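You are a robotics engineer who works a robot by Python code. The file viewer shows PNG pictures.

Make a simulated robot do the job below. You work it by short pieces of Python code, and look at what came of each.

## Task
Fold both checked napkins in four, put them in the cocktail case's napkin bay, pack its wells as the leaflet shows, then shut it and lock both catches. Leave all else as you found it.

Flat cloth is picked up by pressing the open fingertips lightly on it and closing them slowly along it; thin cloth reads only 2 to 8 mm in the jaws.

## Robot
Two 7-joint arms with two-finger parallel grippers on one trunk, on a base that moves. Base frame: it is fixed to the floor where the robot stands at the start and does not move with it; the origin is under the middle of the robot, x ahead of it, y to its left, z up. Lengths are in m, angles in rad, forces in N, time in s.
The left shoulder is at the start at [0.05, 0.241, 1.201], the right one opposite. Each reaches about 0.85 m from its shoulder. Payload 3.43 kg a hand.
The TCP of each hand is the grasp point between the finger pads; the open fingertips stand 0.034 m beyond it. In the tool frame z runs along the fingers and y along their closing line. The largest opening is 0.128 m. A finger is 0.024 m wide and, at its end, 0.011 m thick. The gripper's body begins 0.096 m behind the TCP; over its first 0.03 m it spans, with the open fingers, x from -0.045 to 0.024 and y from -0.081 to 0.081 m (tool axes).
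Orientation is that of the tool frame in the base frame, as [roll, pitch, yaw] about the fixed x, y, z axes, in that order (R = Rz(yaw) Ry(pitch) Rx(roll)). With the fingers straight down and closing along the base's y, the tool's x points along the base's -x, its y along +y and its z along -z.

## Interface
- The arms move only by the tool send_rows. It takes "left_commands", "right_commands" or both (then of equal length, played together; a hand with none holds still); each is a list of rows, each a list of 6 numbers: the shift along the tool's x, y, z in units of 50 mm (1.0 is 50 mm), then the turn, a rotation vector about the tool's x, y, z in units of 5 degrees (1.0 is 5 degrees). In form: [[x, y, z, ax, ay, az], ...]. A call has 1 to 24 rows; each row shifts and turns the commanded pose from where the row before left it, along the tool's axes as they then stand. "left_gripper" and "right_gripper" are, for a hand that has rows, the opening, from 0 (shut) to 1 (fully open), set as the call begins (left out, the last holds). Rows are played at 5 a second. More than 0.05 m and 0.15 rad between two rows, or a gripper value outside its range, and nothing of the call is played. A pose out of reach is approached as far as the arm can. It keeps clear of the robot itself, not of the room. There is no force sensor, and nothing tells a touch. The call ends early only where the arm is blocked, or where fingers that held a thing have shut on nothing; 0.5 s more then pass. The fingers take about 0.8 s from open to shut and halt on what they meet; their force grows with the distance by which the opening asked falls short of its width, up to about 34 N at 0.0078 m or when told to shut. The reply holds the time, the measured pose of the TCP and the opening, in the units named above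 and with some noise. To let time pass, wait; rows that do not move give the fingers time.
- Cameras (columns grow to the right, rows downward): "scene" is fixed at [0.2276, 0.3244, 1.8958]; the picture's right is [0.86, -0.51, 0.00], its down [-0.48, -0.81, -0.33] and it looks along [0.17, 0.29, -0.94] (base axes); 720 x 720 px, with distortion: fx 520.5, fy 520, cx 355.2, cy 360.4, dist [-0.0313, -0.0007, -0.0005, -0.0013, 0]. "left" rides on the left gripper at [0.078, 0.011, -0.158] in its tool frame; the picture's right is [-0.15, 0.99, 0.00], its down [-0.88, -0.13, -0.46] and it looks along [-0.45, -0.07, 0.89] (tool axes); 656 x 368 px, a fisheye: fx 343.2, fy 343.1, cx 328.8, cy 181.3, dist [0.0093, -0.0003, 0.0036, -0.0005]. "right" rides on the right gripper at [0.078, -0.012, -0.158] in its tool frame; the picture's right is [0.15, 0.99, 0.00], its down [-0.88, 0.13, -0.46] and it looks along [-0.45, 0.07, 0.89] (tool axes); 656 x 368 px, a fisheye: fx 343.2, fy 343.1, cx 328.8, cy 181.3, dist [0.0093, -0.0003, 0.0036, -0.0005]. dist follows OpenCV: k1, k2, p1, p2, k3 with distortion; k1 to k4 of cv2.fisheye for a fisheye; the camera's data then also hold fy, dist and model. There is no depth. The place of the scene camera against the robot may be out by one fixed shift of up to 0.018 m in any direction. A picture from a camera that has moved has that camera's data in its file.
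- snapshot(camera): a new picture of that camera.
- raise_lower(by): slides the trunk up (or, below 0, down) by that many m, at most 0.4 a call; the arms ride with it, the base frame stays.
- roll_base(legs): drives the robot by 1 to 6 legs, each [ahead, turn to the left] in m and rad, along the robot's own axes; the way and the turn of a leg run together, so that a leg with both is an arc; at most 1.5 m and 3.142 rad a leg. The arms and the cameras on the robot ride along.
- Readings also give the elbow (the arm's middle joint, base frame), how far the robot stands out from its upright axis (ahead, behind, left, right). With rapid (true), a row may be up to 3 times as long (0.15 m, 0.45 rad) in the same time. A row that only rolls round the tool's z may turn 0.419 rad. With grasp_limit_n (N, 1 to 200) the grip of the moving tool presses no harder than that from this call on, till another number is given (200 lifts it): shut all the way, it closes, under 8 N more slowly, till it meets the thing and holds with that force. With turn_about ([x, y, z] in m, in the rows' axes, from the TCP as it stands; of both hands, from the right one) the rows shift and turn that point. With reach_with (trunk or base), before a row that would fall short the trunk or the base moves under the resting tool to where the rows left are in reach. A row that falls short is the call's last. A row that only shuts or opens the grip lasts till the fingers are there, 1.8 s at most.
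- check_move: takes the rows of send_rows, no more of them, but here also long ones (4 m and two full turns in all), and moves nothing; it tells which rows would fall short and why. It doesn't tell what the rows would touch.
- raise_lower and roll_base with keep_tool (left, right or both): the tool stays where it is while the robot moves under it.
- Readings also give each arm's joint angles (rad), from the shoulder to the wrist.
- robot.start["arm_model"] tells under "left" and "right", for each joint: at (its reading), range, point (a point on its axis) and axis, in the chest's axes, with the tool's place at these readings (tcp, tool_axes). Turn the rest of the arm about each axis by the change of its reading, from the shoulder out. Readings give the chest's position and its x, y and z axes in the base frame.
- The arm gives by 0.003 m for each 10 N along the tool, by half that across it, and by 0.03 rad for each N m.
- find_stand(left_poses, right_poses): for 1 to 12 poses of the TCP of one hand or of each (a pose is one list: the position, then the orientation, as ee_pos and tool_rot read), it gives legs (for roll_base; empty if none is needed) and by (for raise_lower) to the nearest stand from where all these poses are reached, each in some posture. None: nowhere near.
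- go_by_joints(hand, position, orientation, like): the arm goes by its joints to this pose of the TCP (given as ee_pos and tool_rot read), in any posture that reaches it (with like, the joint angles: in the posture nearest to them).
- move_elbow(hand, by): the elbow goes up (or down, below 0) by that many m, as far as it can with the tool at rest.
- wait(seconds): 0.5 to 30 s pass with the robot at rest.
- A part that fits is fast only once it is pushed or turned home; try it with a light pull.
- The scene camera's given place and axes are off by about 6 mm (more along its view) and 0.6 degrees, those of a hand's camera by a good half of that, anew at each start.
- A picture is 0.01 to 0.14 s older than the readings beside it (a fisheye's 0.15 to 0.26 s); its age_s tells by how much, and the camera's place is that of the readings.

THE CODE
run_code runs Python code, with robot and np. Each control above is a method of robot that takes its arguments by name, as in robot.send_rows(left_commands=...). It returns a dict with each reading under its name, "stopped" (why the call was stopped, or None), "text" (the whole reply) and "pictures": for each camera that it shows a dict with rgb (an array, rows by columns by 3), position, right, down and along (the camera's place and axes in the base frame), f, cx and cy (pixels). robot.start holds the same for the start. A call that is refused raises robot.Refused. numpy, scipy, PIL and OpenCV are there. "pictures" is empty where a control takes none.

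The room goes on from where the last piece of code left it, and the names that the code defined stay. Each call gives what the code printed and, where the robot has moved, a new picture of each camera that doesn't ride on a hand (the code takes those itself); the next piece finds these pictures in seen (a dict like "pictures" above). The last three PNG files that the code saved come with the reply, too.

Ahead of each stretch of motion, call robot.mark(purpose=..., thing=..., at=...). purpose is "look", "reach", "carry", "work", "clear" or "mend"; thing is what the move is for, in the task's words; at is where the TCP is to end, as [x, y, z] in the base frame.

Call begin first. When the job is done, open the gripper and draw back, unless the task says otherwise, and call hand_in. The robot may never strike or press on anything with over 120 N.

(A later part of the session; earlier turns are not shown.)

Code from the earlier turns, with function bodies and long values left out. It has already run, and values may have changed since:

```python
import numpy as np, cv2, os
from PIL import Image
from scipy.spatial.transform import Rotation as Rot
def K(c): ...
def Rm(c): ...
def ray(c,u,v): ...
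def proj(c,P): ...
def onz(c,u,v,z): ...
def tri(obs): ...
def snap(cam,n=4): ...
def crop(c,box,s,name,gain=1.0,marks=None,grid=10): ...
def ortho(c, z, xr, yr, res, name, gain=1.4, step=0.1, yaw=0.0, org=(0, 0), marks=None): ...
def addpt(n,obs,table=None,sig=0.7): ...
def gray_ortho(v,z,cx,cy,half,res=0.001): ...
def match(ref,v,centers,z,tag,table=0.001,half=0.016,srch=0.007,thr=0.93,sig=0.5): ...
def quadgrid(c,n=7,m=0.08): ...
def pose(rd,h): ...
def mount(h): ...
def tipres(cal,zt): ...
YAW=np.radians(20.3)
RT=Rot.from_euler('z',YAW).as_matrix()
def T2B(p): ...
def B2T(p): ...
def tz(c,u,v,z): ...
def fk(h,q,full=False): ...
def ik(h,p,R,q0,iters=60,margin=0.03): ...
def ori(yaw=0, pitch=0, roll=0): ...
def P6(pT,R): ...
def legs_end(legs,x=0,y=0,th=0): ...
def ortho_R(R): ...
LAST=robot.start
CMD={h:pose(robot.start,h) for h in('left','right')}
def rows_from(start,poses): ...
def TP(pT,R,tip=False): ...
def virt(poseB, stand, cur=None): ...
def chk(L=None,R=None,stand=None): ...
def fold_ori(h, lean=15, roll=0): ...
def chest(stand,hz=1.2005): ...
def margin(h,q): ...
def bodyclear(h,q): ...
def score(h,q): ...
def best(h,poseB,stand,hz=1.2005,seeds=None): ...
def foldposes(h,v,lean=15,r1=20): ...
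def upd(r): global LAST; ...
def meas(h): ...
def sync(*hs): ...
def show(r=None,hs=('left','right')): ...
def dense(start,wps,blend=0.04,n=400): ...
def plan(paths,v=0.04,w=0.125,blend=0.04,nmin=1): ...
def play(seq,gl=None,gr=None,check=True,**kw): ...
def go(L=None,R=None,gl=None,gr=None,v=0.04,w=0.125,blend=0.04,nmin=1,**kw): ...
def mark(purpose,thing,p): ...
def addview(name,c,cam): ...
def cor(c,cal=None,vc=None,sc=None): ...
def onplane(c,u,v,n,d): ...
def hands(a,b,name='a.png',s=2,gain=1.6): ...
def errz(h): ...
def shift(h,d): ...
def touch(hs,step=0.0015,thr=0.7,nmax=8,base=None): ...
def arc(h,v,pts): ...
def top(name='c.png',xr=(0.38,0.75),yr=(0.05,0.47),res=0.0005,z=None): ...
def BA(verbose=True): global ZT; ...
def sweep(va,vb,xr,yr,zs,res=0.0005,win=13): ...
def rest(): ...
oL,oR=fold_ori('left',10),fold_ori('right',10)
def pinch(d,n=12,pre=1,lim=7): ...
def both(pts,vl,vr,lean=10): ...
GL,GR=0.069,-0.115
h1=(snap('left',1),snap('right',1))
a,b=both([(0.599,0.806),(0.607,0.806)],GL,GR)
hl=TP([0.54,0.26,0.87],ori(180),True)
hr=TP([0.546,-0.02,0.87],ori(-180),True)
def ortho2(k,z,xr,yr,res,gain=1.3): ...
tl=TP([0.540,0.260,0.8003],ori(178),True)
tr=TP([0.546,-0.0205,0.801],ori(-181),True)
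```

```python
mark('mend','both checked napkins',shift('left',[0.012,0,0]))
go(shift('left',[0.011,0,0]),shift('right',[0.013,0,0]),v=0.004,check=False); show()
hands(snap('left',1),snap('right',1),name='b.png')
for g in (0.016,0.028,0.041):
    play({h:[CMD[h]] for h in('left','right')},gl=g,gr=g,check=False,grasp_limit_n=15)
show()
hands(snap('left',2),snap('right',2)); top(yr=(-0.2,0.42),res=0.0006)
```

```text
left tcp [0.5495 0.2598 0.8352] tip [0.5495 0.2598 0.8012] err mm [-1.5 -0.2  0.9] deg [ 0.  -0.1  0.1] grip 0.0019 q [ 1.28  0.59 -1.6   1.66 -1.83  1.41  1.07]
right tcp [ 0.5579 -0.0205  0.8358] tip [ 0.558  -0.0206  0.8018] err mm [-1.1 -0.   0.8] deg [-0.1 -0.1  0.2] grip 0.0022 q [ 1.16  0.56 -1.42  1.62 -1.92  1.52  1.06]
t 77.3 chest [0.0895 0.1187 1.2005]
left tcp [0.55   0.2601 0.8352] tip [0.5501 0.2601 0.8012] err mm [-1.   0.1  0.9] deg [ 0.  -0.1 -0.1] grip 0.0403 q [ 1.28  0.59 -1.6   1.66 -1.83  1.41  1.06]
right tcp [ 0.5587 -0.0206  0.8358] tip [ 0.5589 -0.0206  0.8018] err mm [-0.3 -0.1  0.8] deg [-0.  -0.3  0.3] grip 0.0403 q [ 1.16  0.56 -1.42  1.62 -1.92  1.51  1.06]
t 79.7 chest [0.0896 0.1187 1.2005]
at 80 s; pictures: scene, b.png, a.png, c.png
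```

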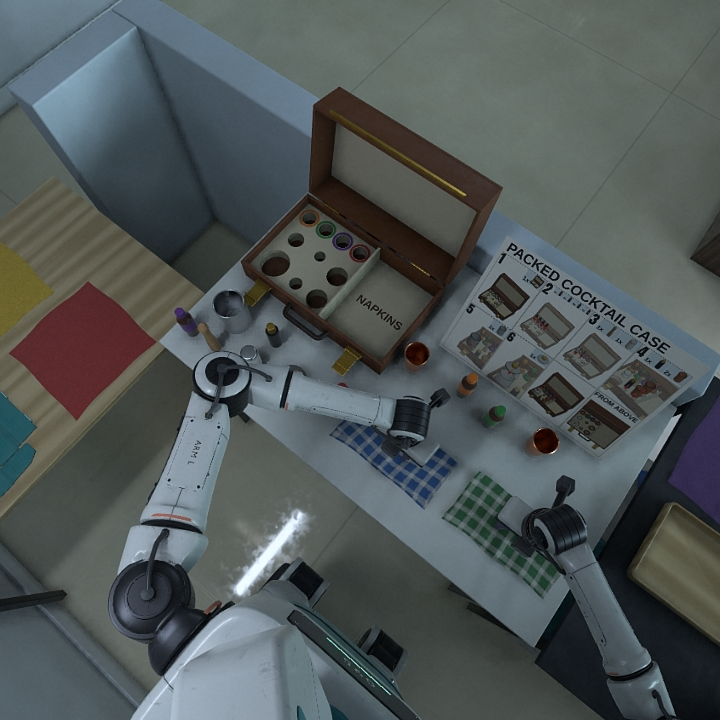

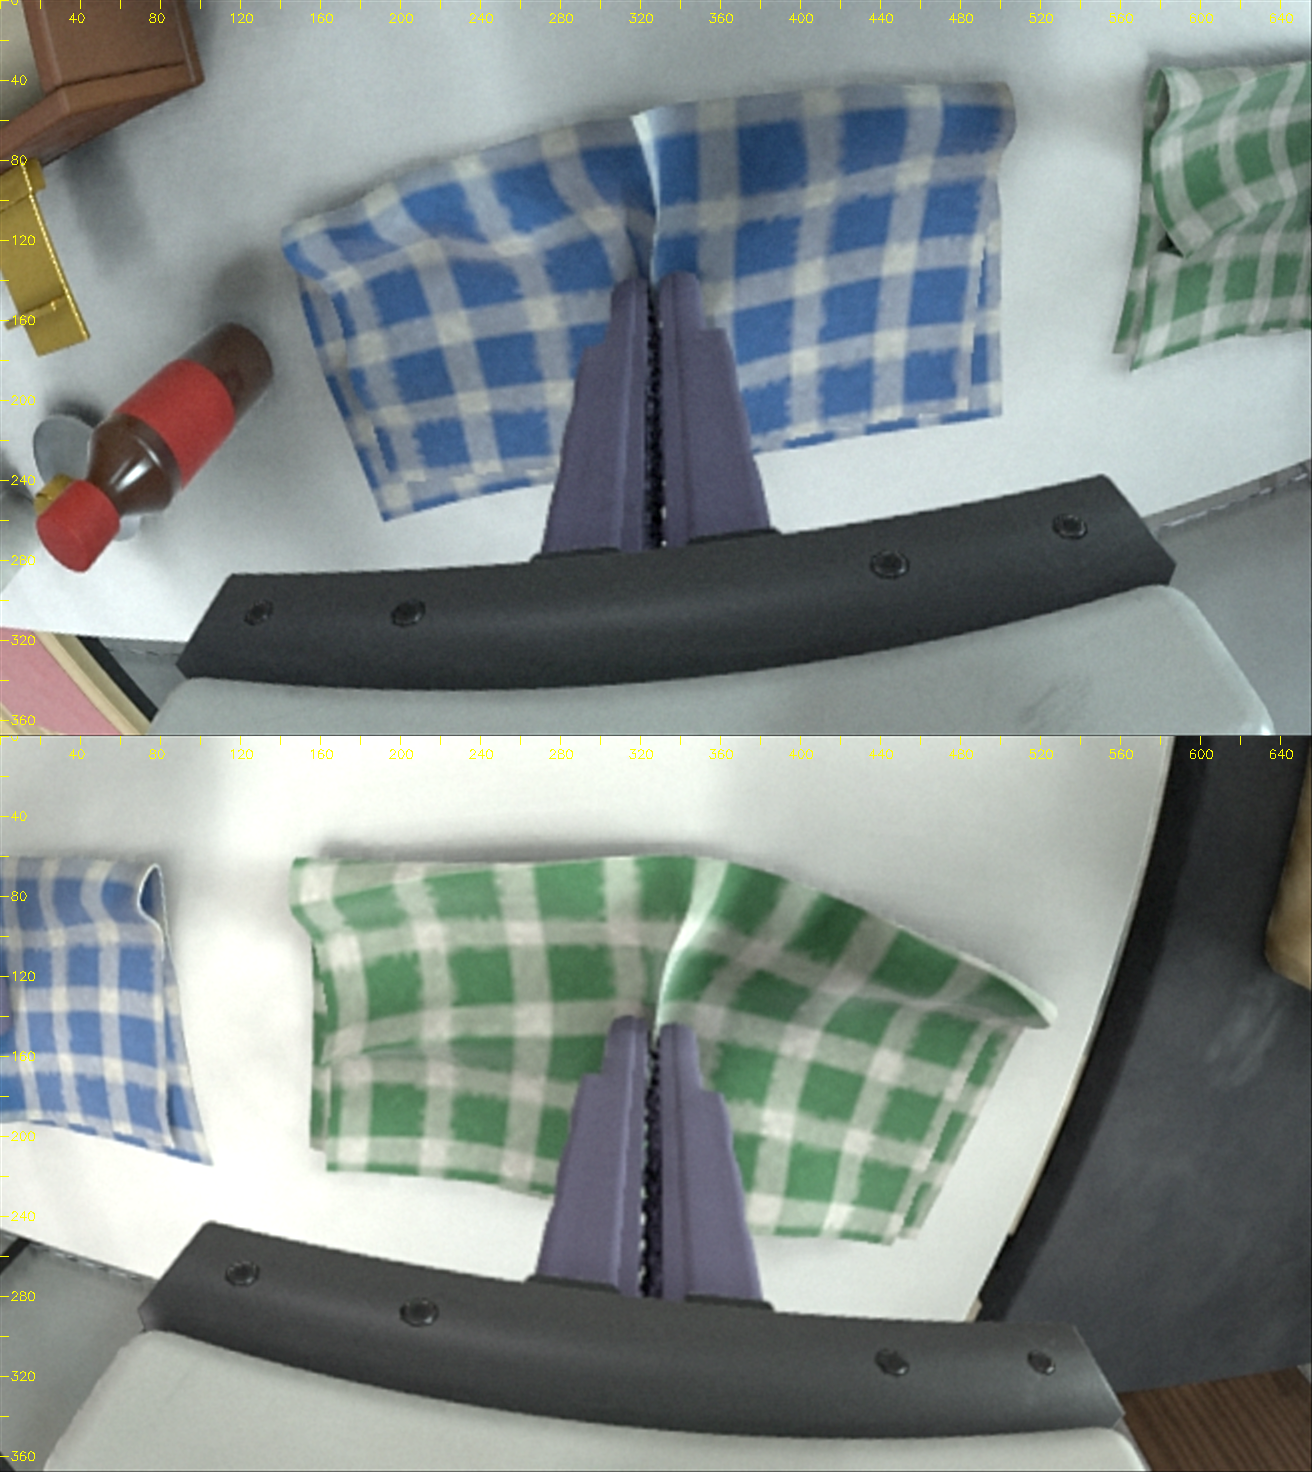

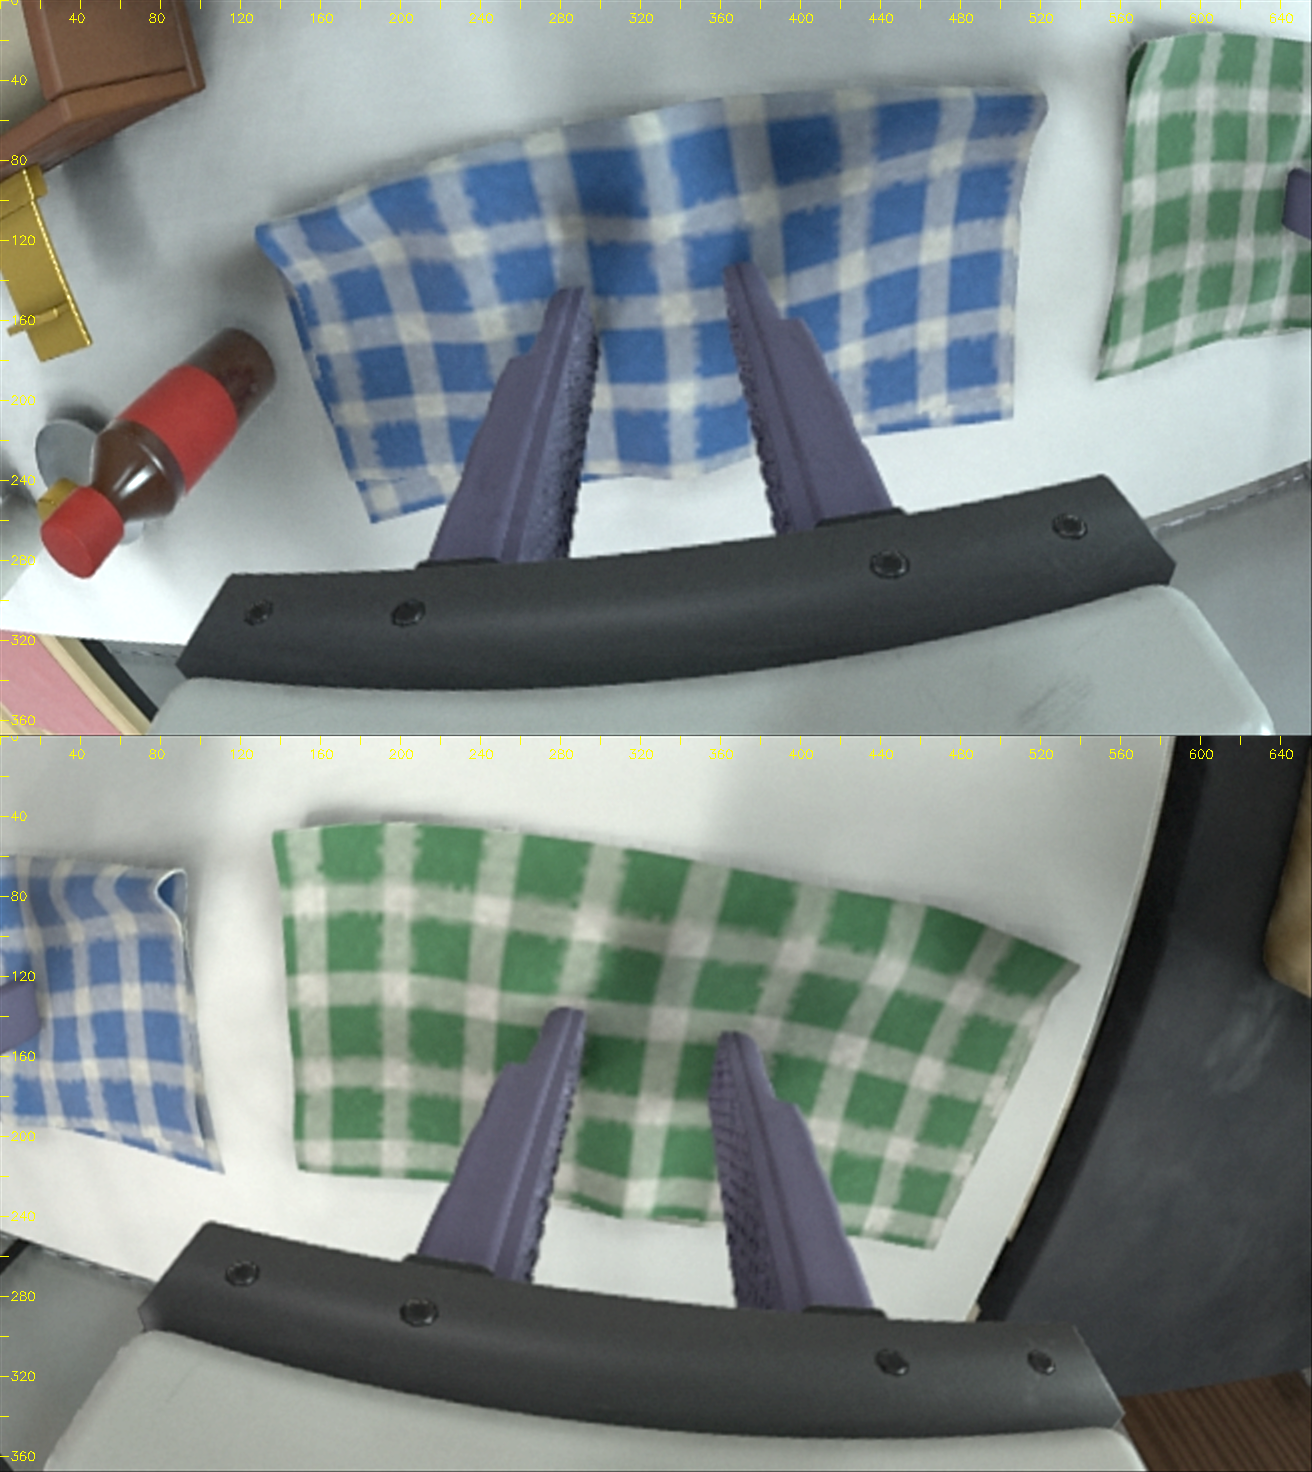

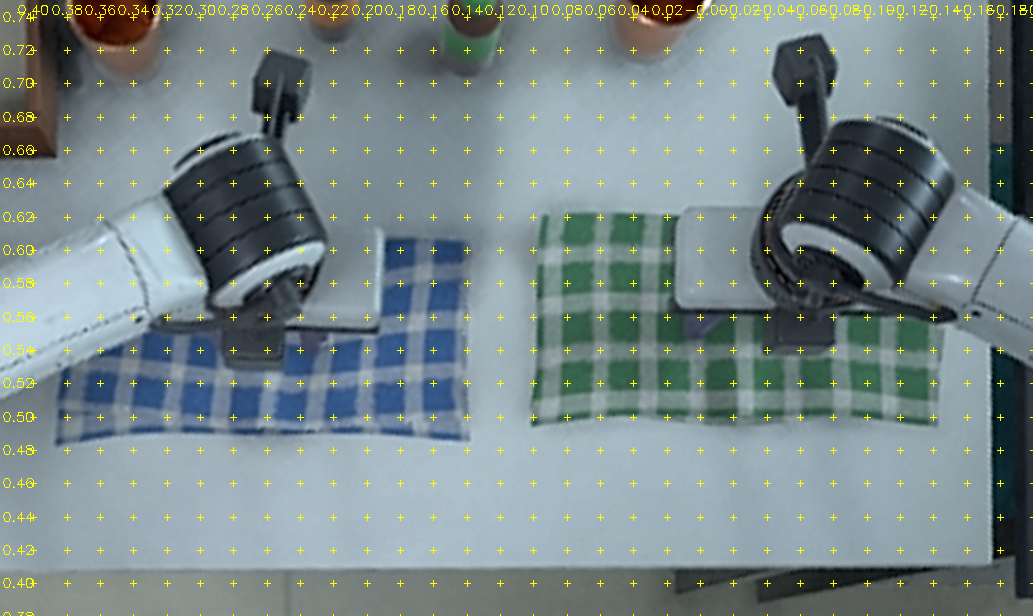

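```python
cl,cr=CMD['left'],CMD['right']
mark('work','both checked napkins',cl)
go(shift('left',[0,0,0.008]),shift('right',[0,0,0.008]),v=0.008,check=False)
seq={'left':[shift('left',[0,0,0])]*2+[shift('left',[0,0,-0.004]),shift('left',[0,0,-0.007]),cl],'right':[shift('right',[0,0,0])]*2+[shift('right',[0,0,-0.004]),shift('right',[0,0,-0.007]),cr]}
play(seq,gl=0.086,gr=0.086,check=False); show()
for i,g in enumerate((0.074,0.062,0.050)):
    play({h:[CMD[h]]*2 for h in('left','right')},gl=g,gr=g,check=False,grasp_limit_n=7)
show()
hands(snap('left',2),snap('right',2)); top(yr=(-0.2,0.42),res=0.0006)
```

```text
left tcp [0.5509 0.2601 0.8353] tip [0.5509 0.2601 0.8013] err mm [-0.1  0.1  1. ] deg [-0.  -0.1 -0. ] grip 0.0864 q [ 1.3   0.58 -1.61  1.66 -1.82  1.4   1.06]
right tcp [ 0.5587 -0.0209  0.8358] tip [ 0.5589 -0.021   0.8018] err mm [-0.3 -0.4  0.8] deg [-0.  -0.3  0.3] grip 0.0859 q [ 1.16  0.56 -1.42  1.62 -1.92  1.51  1.06]
t 82.5 chest [0.0895 0.1187 1.2011]
left tcp [0.5501 0.26   0.8353] tip [0.5502 0.2601 0.8013] err mm [-0.9  0.   1. ] deg [ 0.1 -0.3 -0. ] grip 0.0485 q [ 1.3   0.59 -1.61  1.66 -1.83  1.4   1.07]
right tcp [ 0.5587 -0.0201  0.8359] tip [ 0.5588 -0.0201  0.8019] err mm [-0.3  0.4  0.9] deg [-0.  -0.2  0.1] grip 0.0485 q [ 1.16  0.56 -1.42  1.62 -1.92  1.52  1.06]
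t 89.8 chest [0.0895 0.1187 1.201 ]
at 90 s; pictures: scene, a.png, c.png
```

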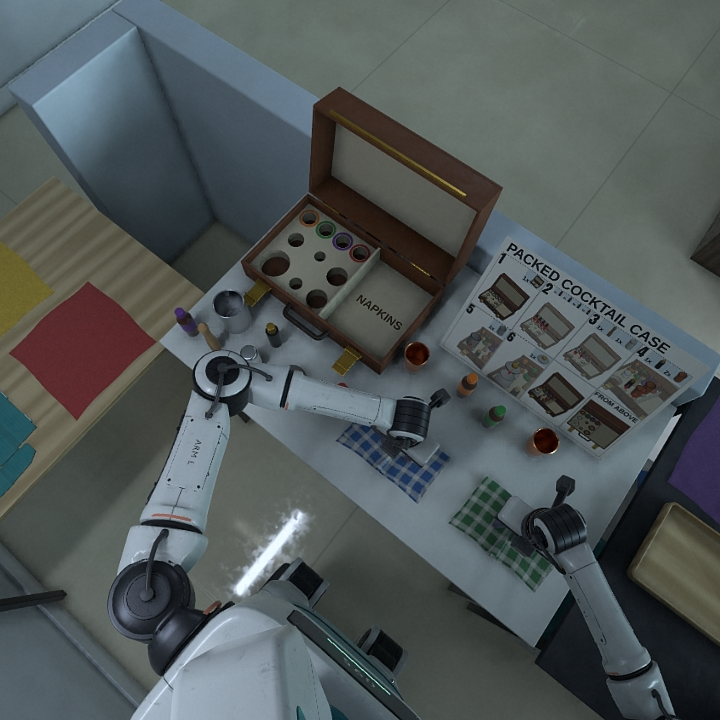

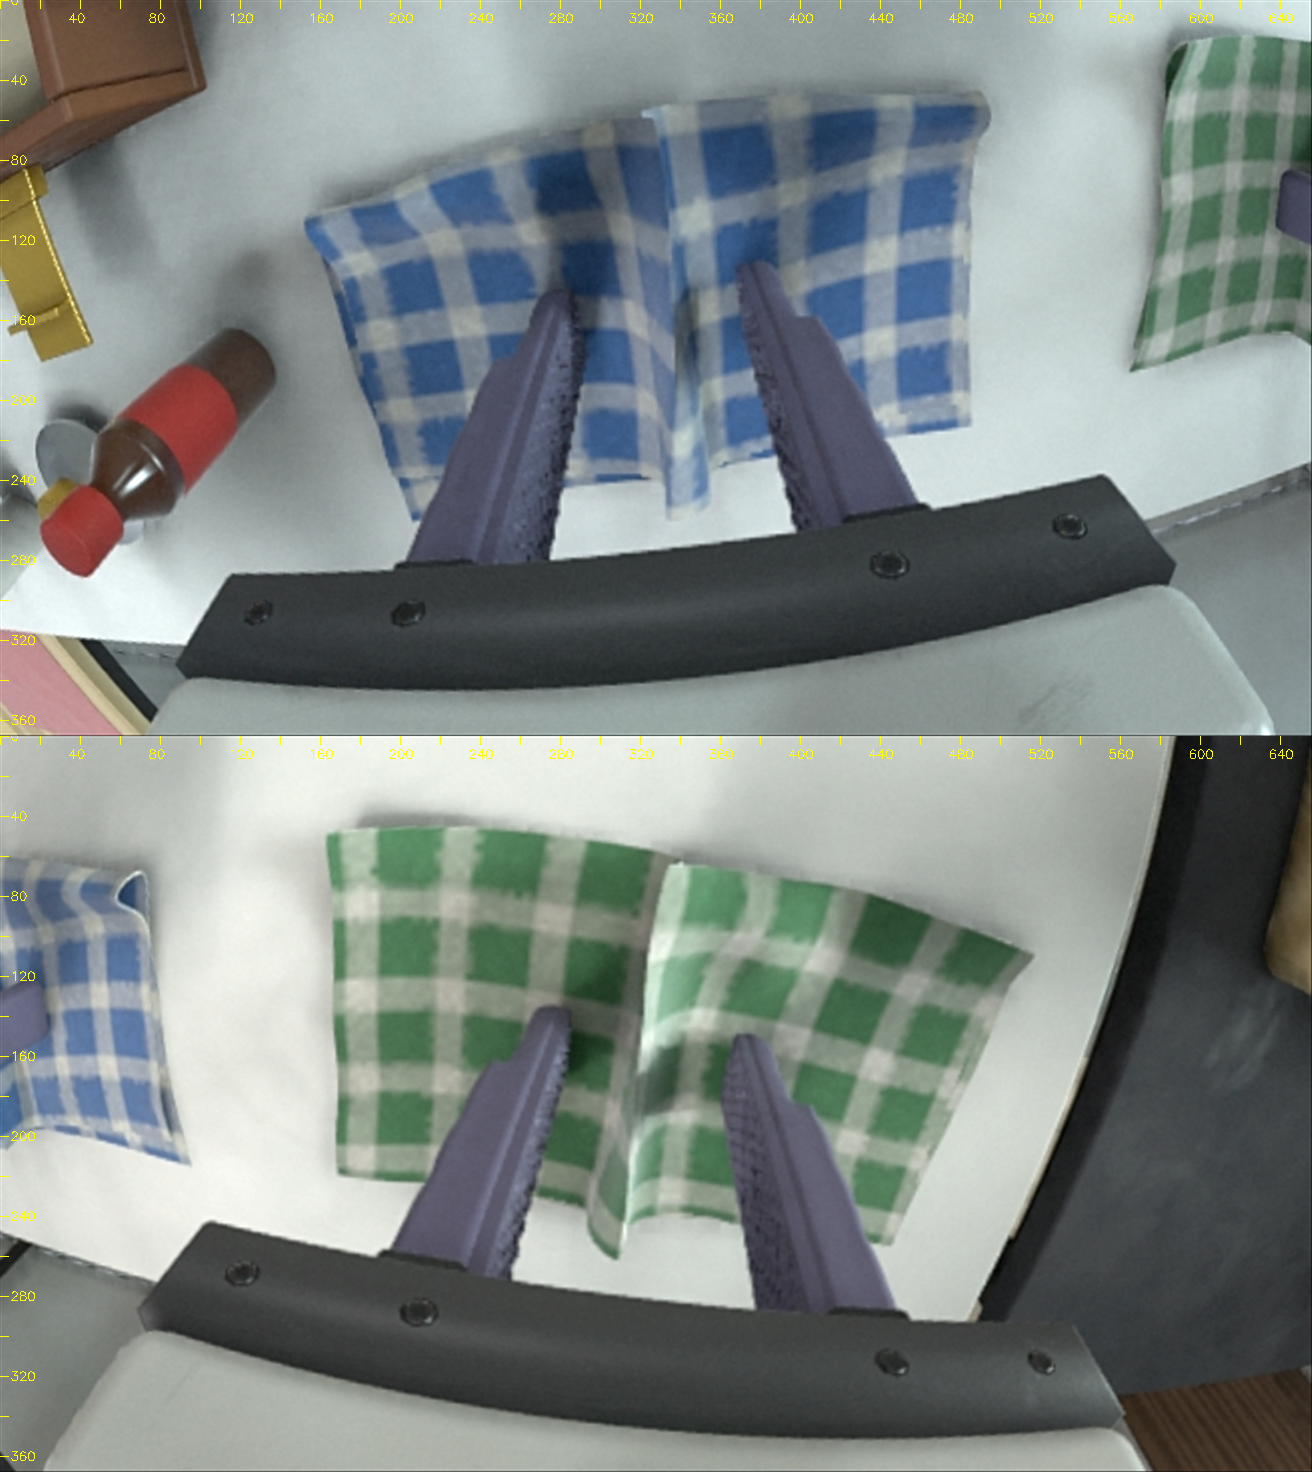

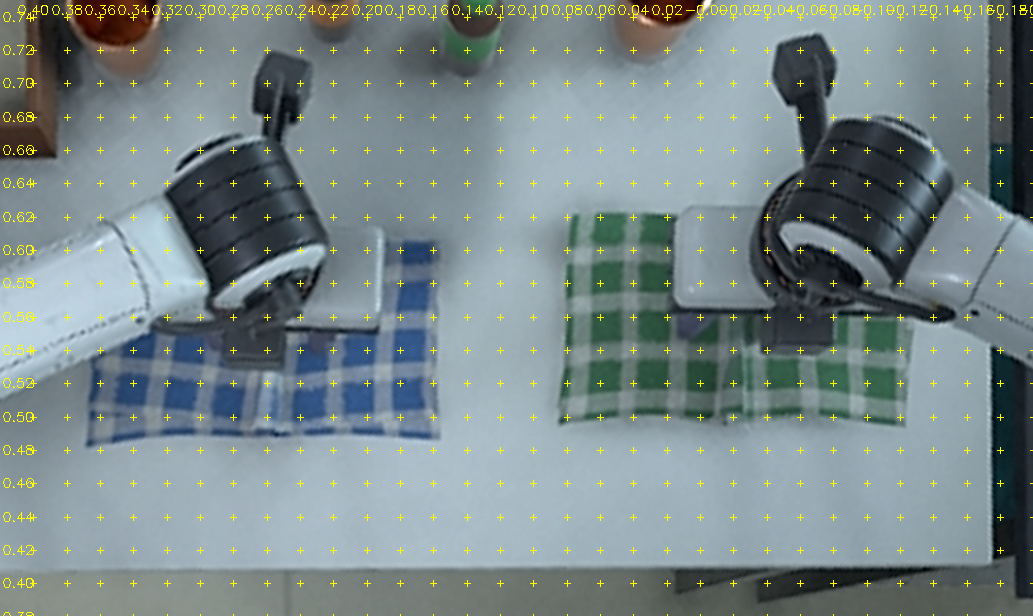

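```python
seq={h:[CMD[h]]*6+[shift(h,[0,0,0.0012]),shift(h,[0,0,0.0025])]+[shift(h,[0,0,0.0025])]*6 for h in('left','right')}
play(seq,gl=0,gr=0,check=False,grasp_limit_n=7); show()
hands(snap('left',2),snap('right',2)); top(yr=(-0.2,0.42),res=0.0006)
```

```text
left tcp [0.55   0.2602 0.8371] tip [0.5501 0.2602 0.8031] err mm [-1.   0.2  0.3] deg [ 0.  -0.1 -0.2] grip 0.0031 q [ 1.3   0.59 -1.61  1.66 -1.82  1.4   1.06]
right tcp [ 0.5594 -0.0209  0.8367] tip [ 0.5593 -0.021   0.8027] err mm [ 0.4 -0.4 -0.8] deg [-0.2  0.1  0. ] grip 0.0101 q [ 1.16  0.55 -1.42  1.61 -1.92  1.52  1.06]
t 96.0 chest [0.09   0.1188 1.201 ]
at 96 s; pictures: scene, a.png, c.png
```

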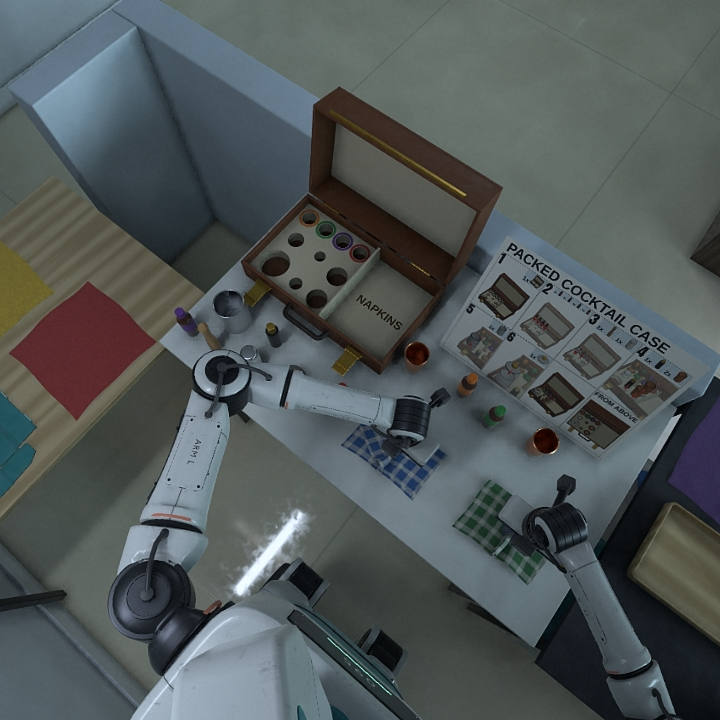

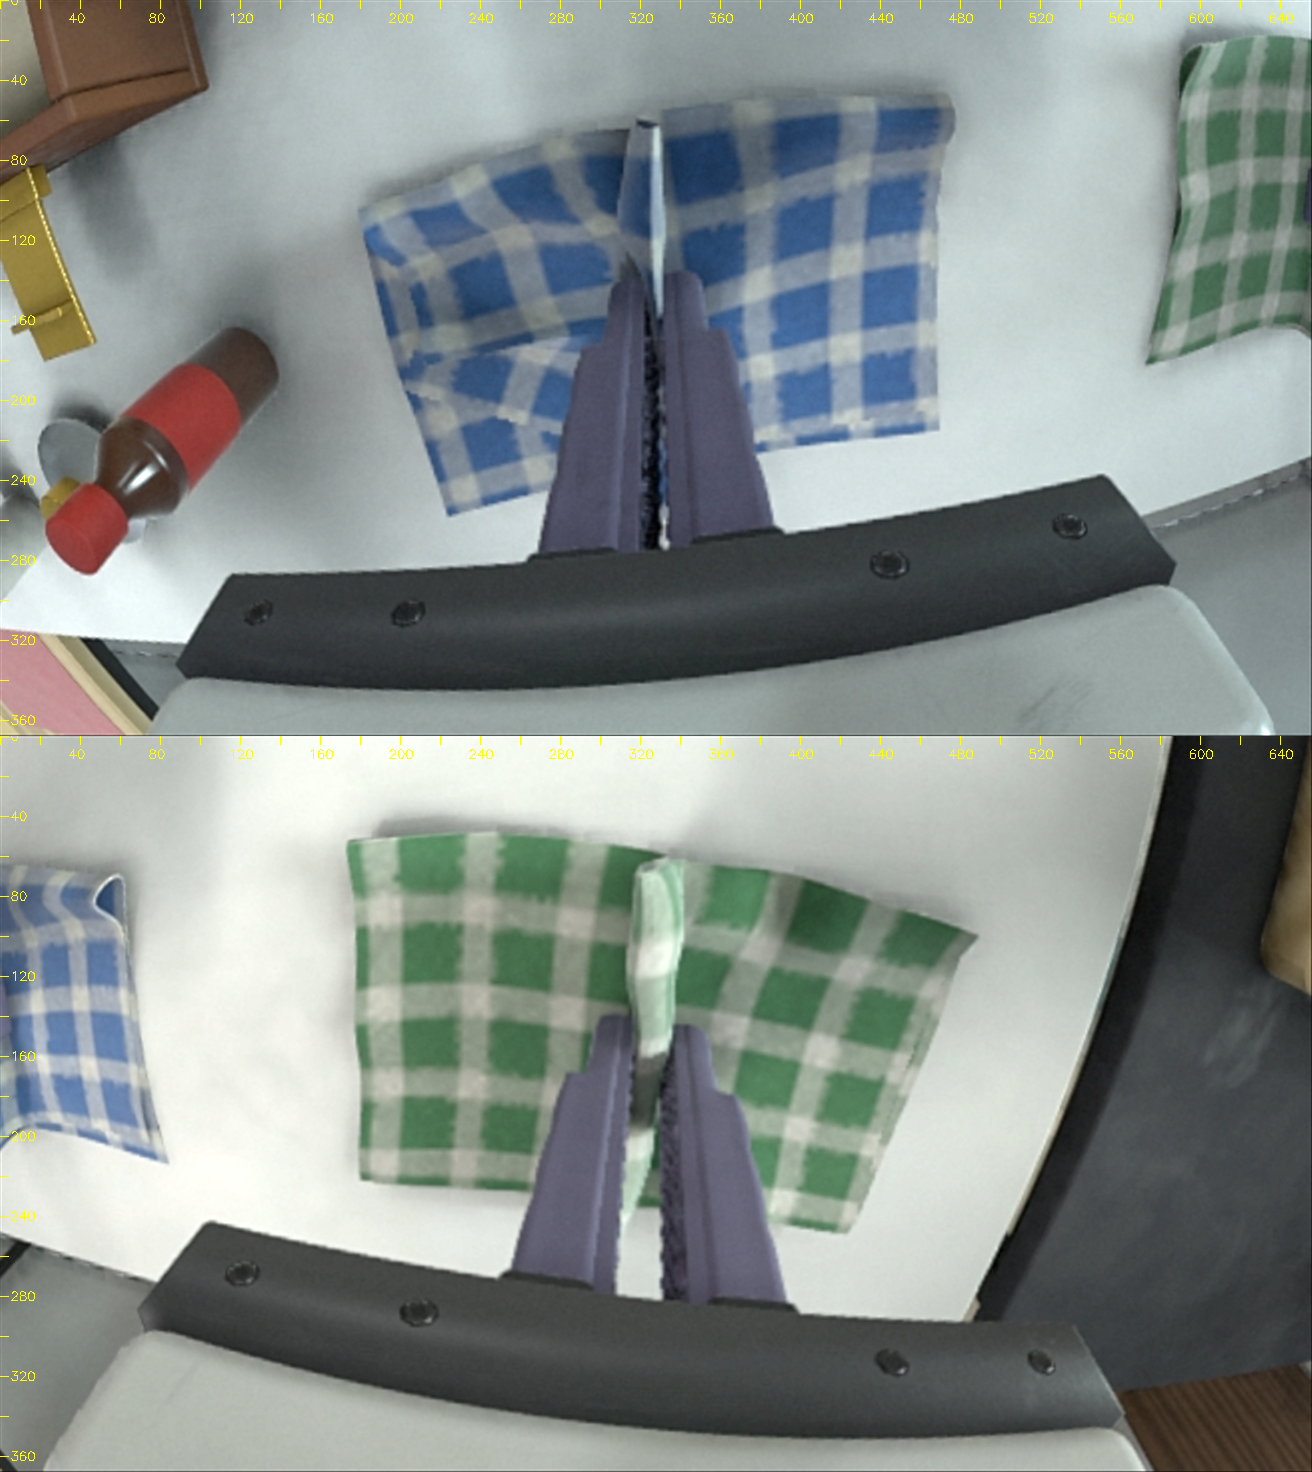

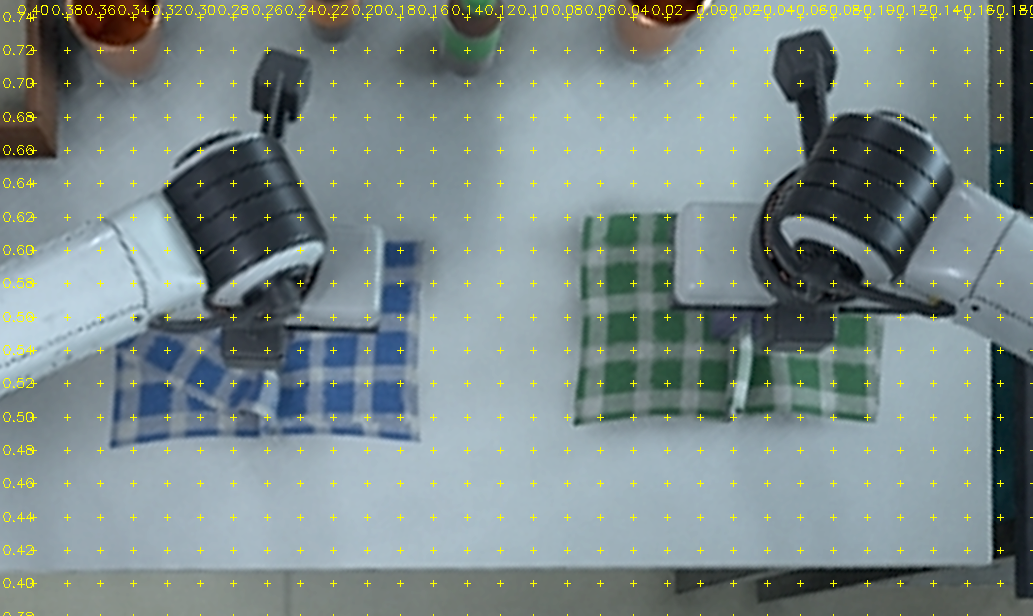

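```python
a=snap('left',4); b=snap('right',4)
Image.fromarray(np.vstack([crop(a,(170,40,490,270),4,None,1.4),crop(b,(170,40,490,270),4,None,1.1)])).save('a.png')
crop(snap('scene',6),(330,405,450,505),10,'b.png',1.6);
```

```text
at 96 s; pictures: a.png, b.png
```

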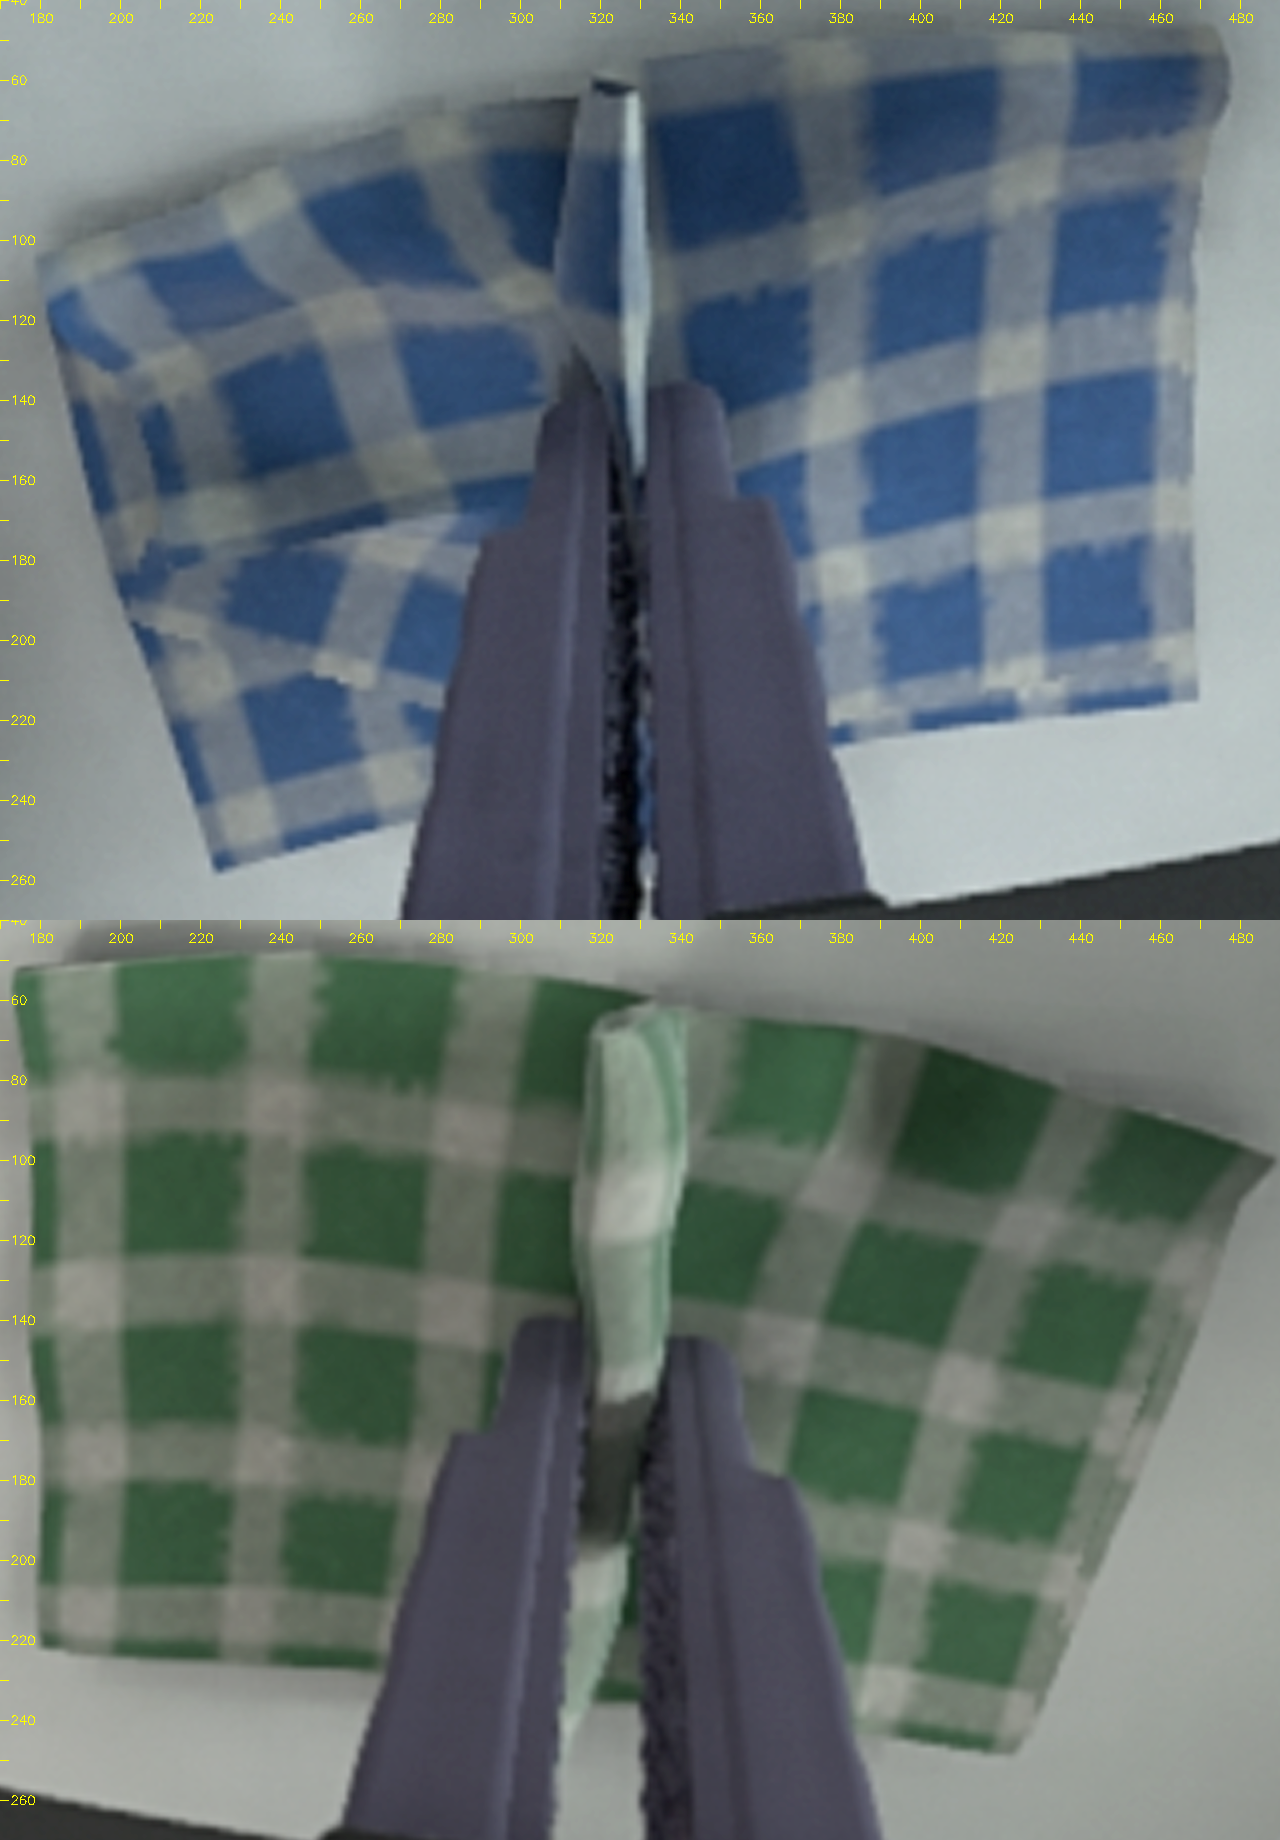

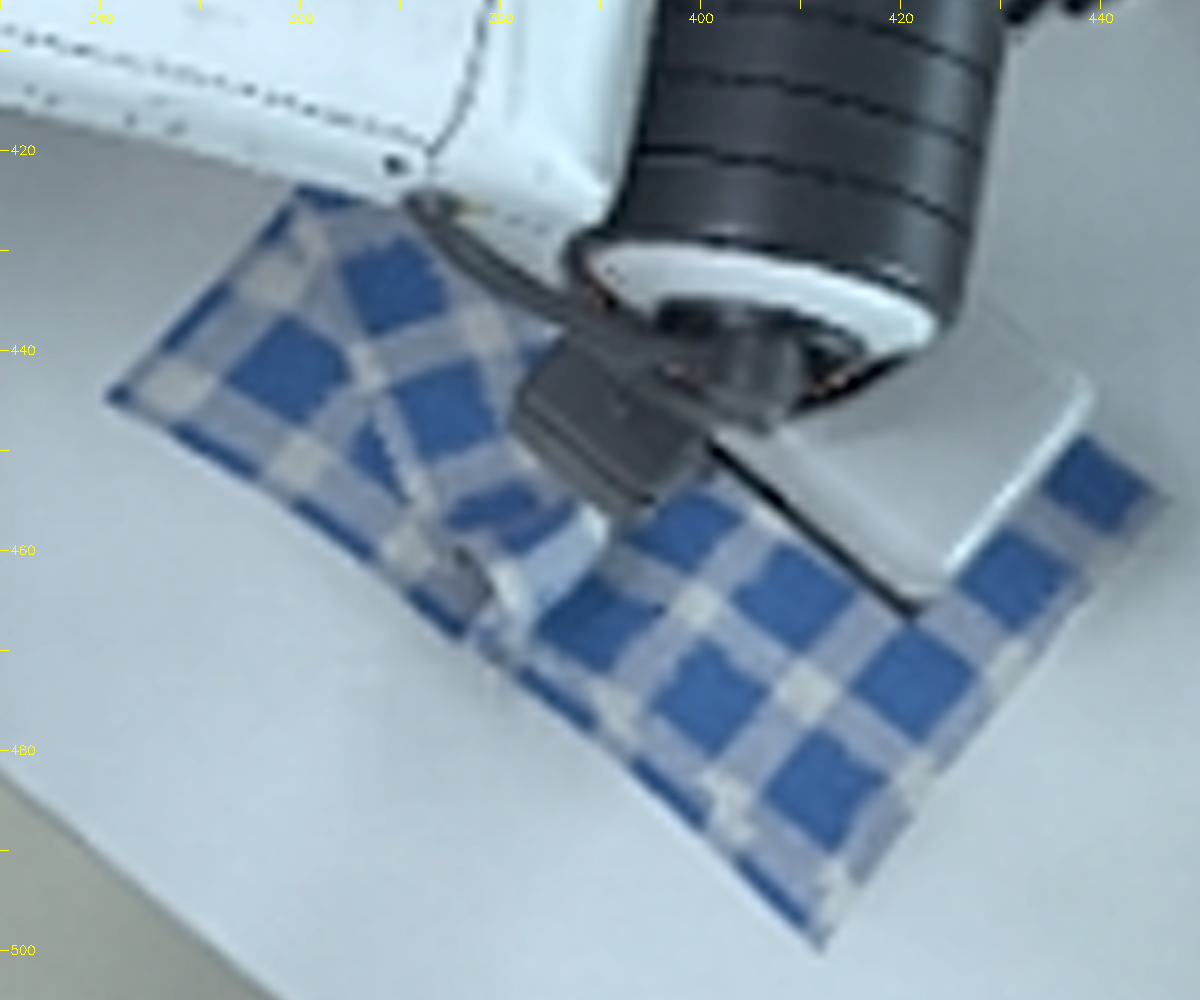

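```python
oRt=ori(-180)
mark('work','green checked napkin',TP([0.558,-0.06,0.92],oRt,True))
play({'right':[CMD['right']]*3},gr=0,check=False,grasp_limit_n=15); show(hs=['right'])
go(R=[TP([0.558,-0.025,0.84],oRt,True),TP([0.556,-0.055,0.895],oRt,True),TP([0.555,-0.07,0.918],oRt,True)],v=0.016); show(hs=['right'])
hands(snap('left',2),snap('right',2)); crop(snap('scene',4),(450,470,610,630),7,'b.png',1.5);
```

```text
right tcp [ 0.5595 -0.0207  0.8371] tip [ 0.5594 -0.0208  0.8031] err mm [ 0.5 -0.2 -0.4] deg [-0.2  0.1  0. ] grip 0.0031 q [ 1.17  0.55 -1.42  1.61 -1.92  1.52  1.06]
t 96.7 chest [0.09   0.1188 1.201 ]
right tcp [ 0.5552 -0.0702  0.9514] tip [ 0.5552 -0.0702  0.9174] err mm [ 0.2 -0.2 -0.6] deg [-0.1  0.  -0.1] grip 0.0036 q [ 1.33  0.71 -1.29  1.76 -1.73  1.72  1.01]
t 99.1 chest [0.09   0.1187 1.201 ]
at 101 s; pictures: scene, a.png, b.png
```

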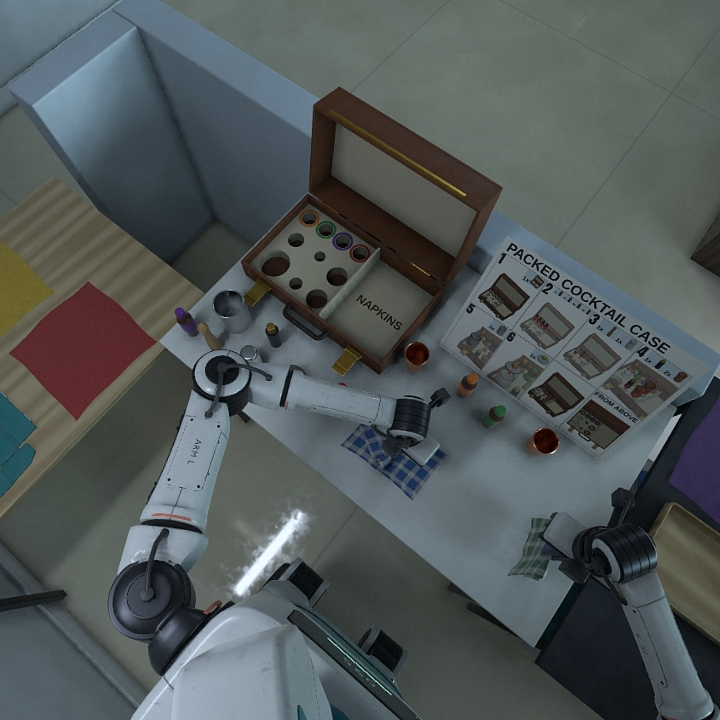

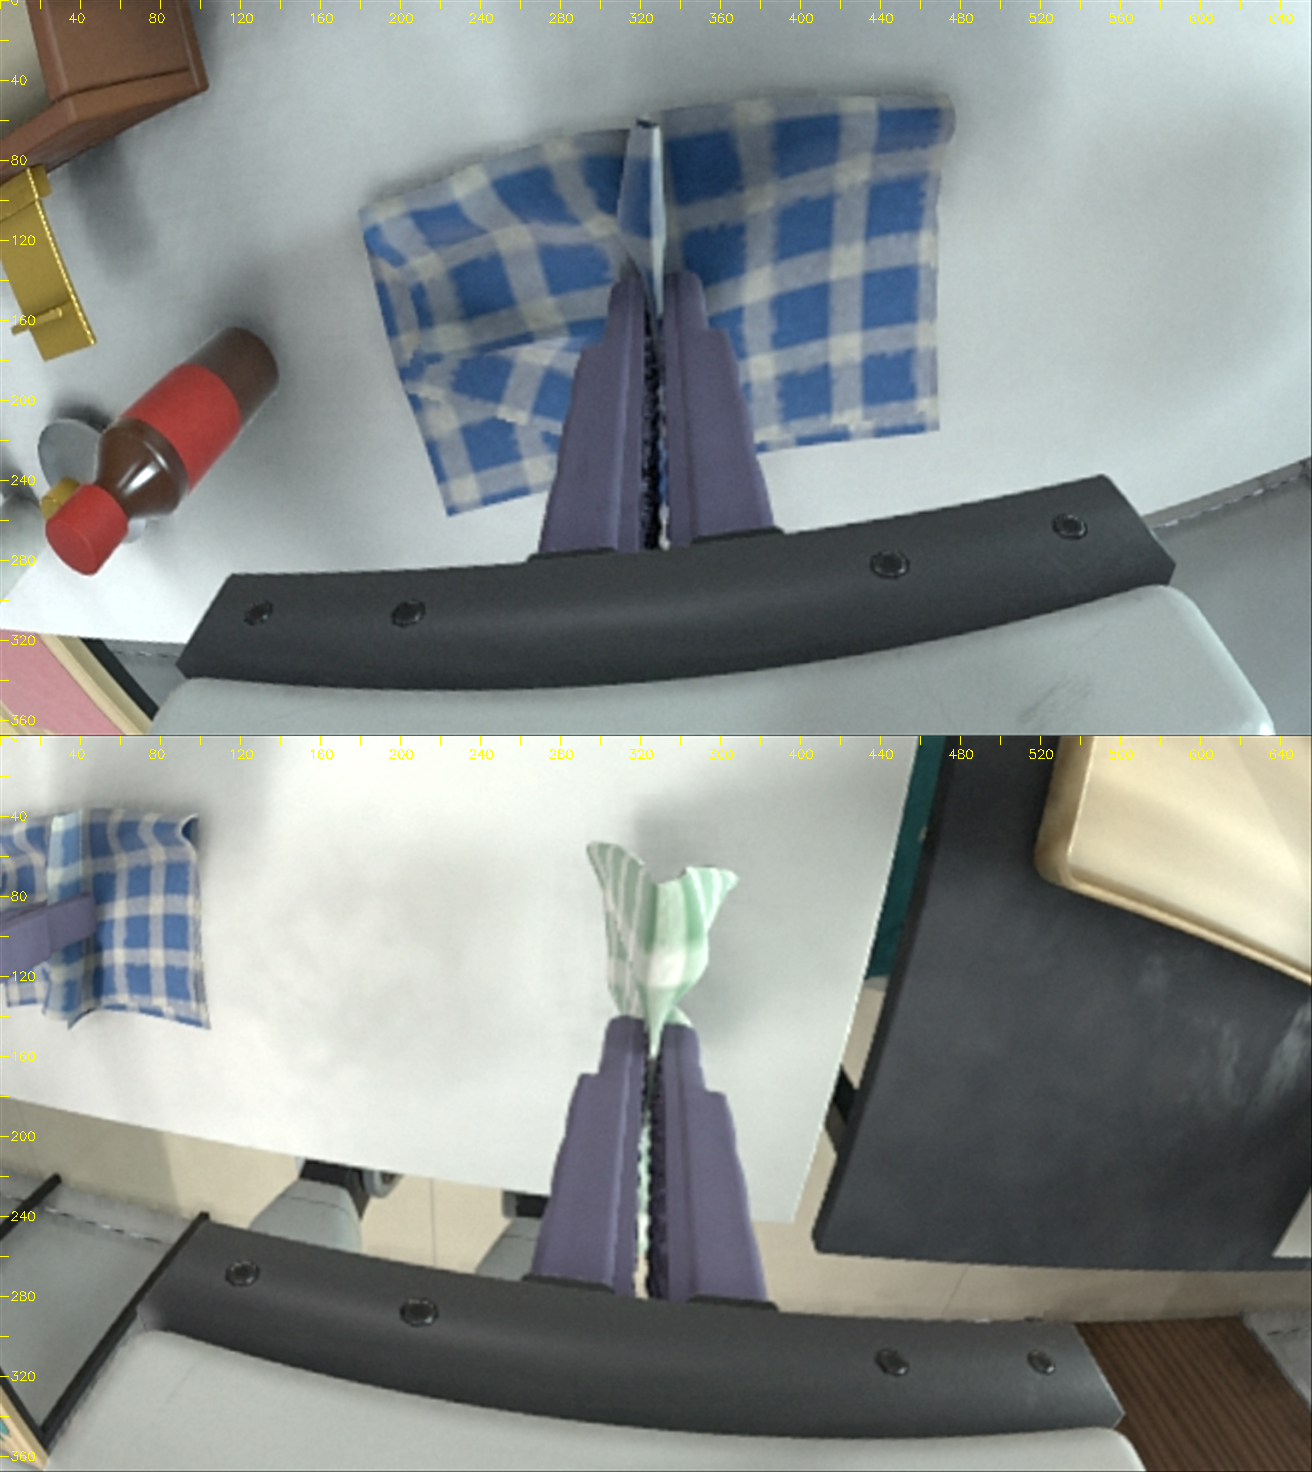

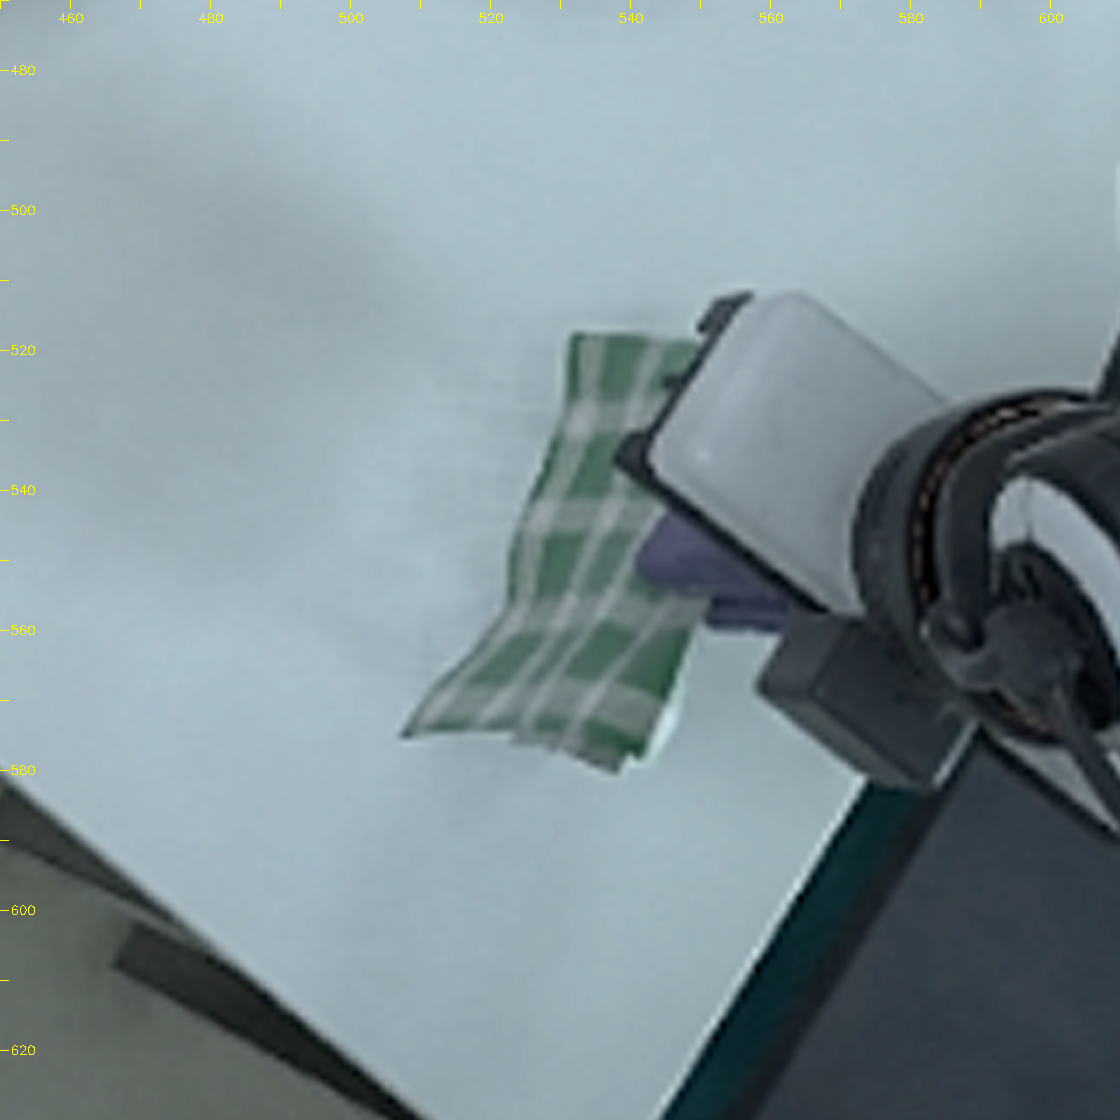

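```python
def o2(roll,yaw=180): return RT@Rot.from_euler('x',-roll,degrees=True).as_matrix()@RT.T@ori(yaw)   # roll>0: fingers point to the right
print((RT.T@o2(12))[:,2])
mark('work','green checked napkin',TP([0.555,0.02,0.81],o2(12),True))
go(R=[TP([0.555,-0.097,0.908],o2(8),True),TP([0.555,-0.092,0.892],o2(12),True),TP([0.555,-0.058,0.874],o2(12),True),TP([0.555,-0.008,0.836],o2(12),True),TP([0.555,0.02,0.811],o2(12),True)],v=0.013,blend=0.015); show(hs=['right'])
hands(snap('left',2),snap('right',2)); top(yr=(-0.2,0.42),res=0.0006)
```

```text
[ 0.     -0.2079 -0.9781]
right tcp [0.5545 0.0265 0.8441] tip [0.5546 0.0195 0.8108] err mm [-0.5 -0.6 -0.2] deg [ 0.2 -0.1 -0.1] grip 0.0041 q [ 1.22  0.3  -1.5   1.49 -1.98  1.7   1.18]
t 104.3 chest [0.0899 0.1187 1.201 ]
at 104 s; pictures: scene, a.png, c.png
```

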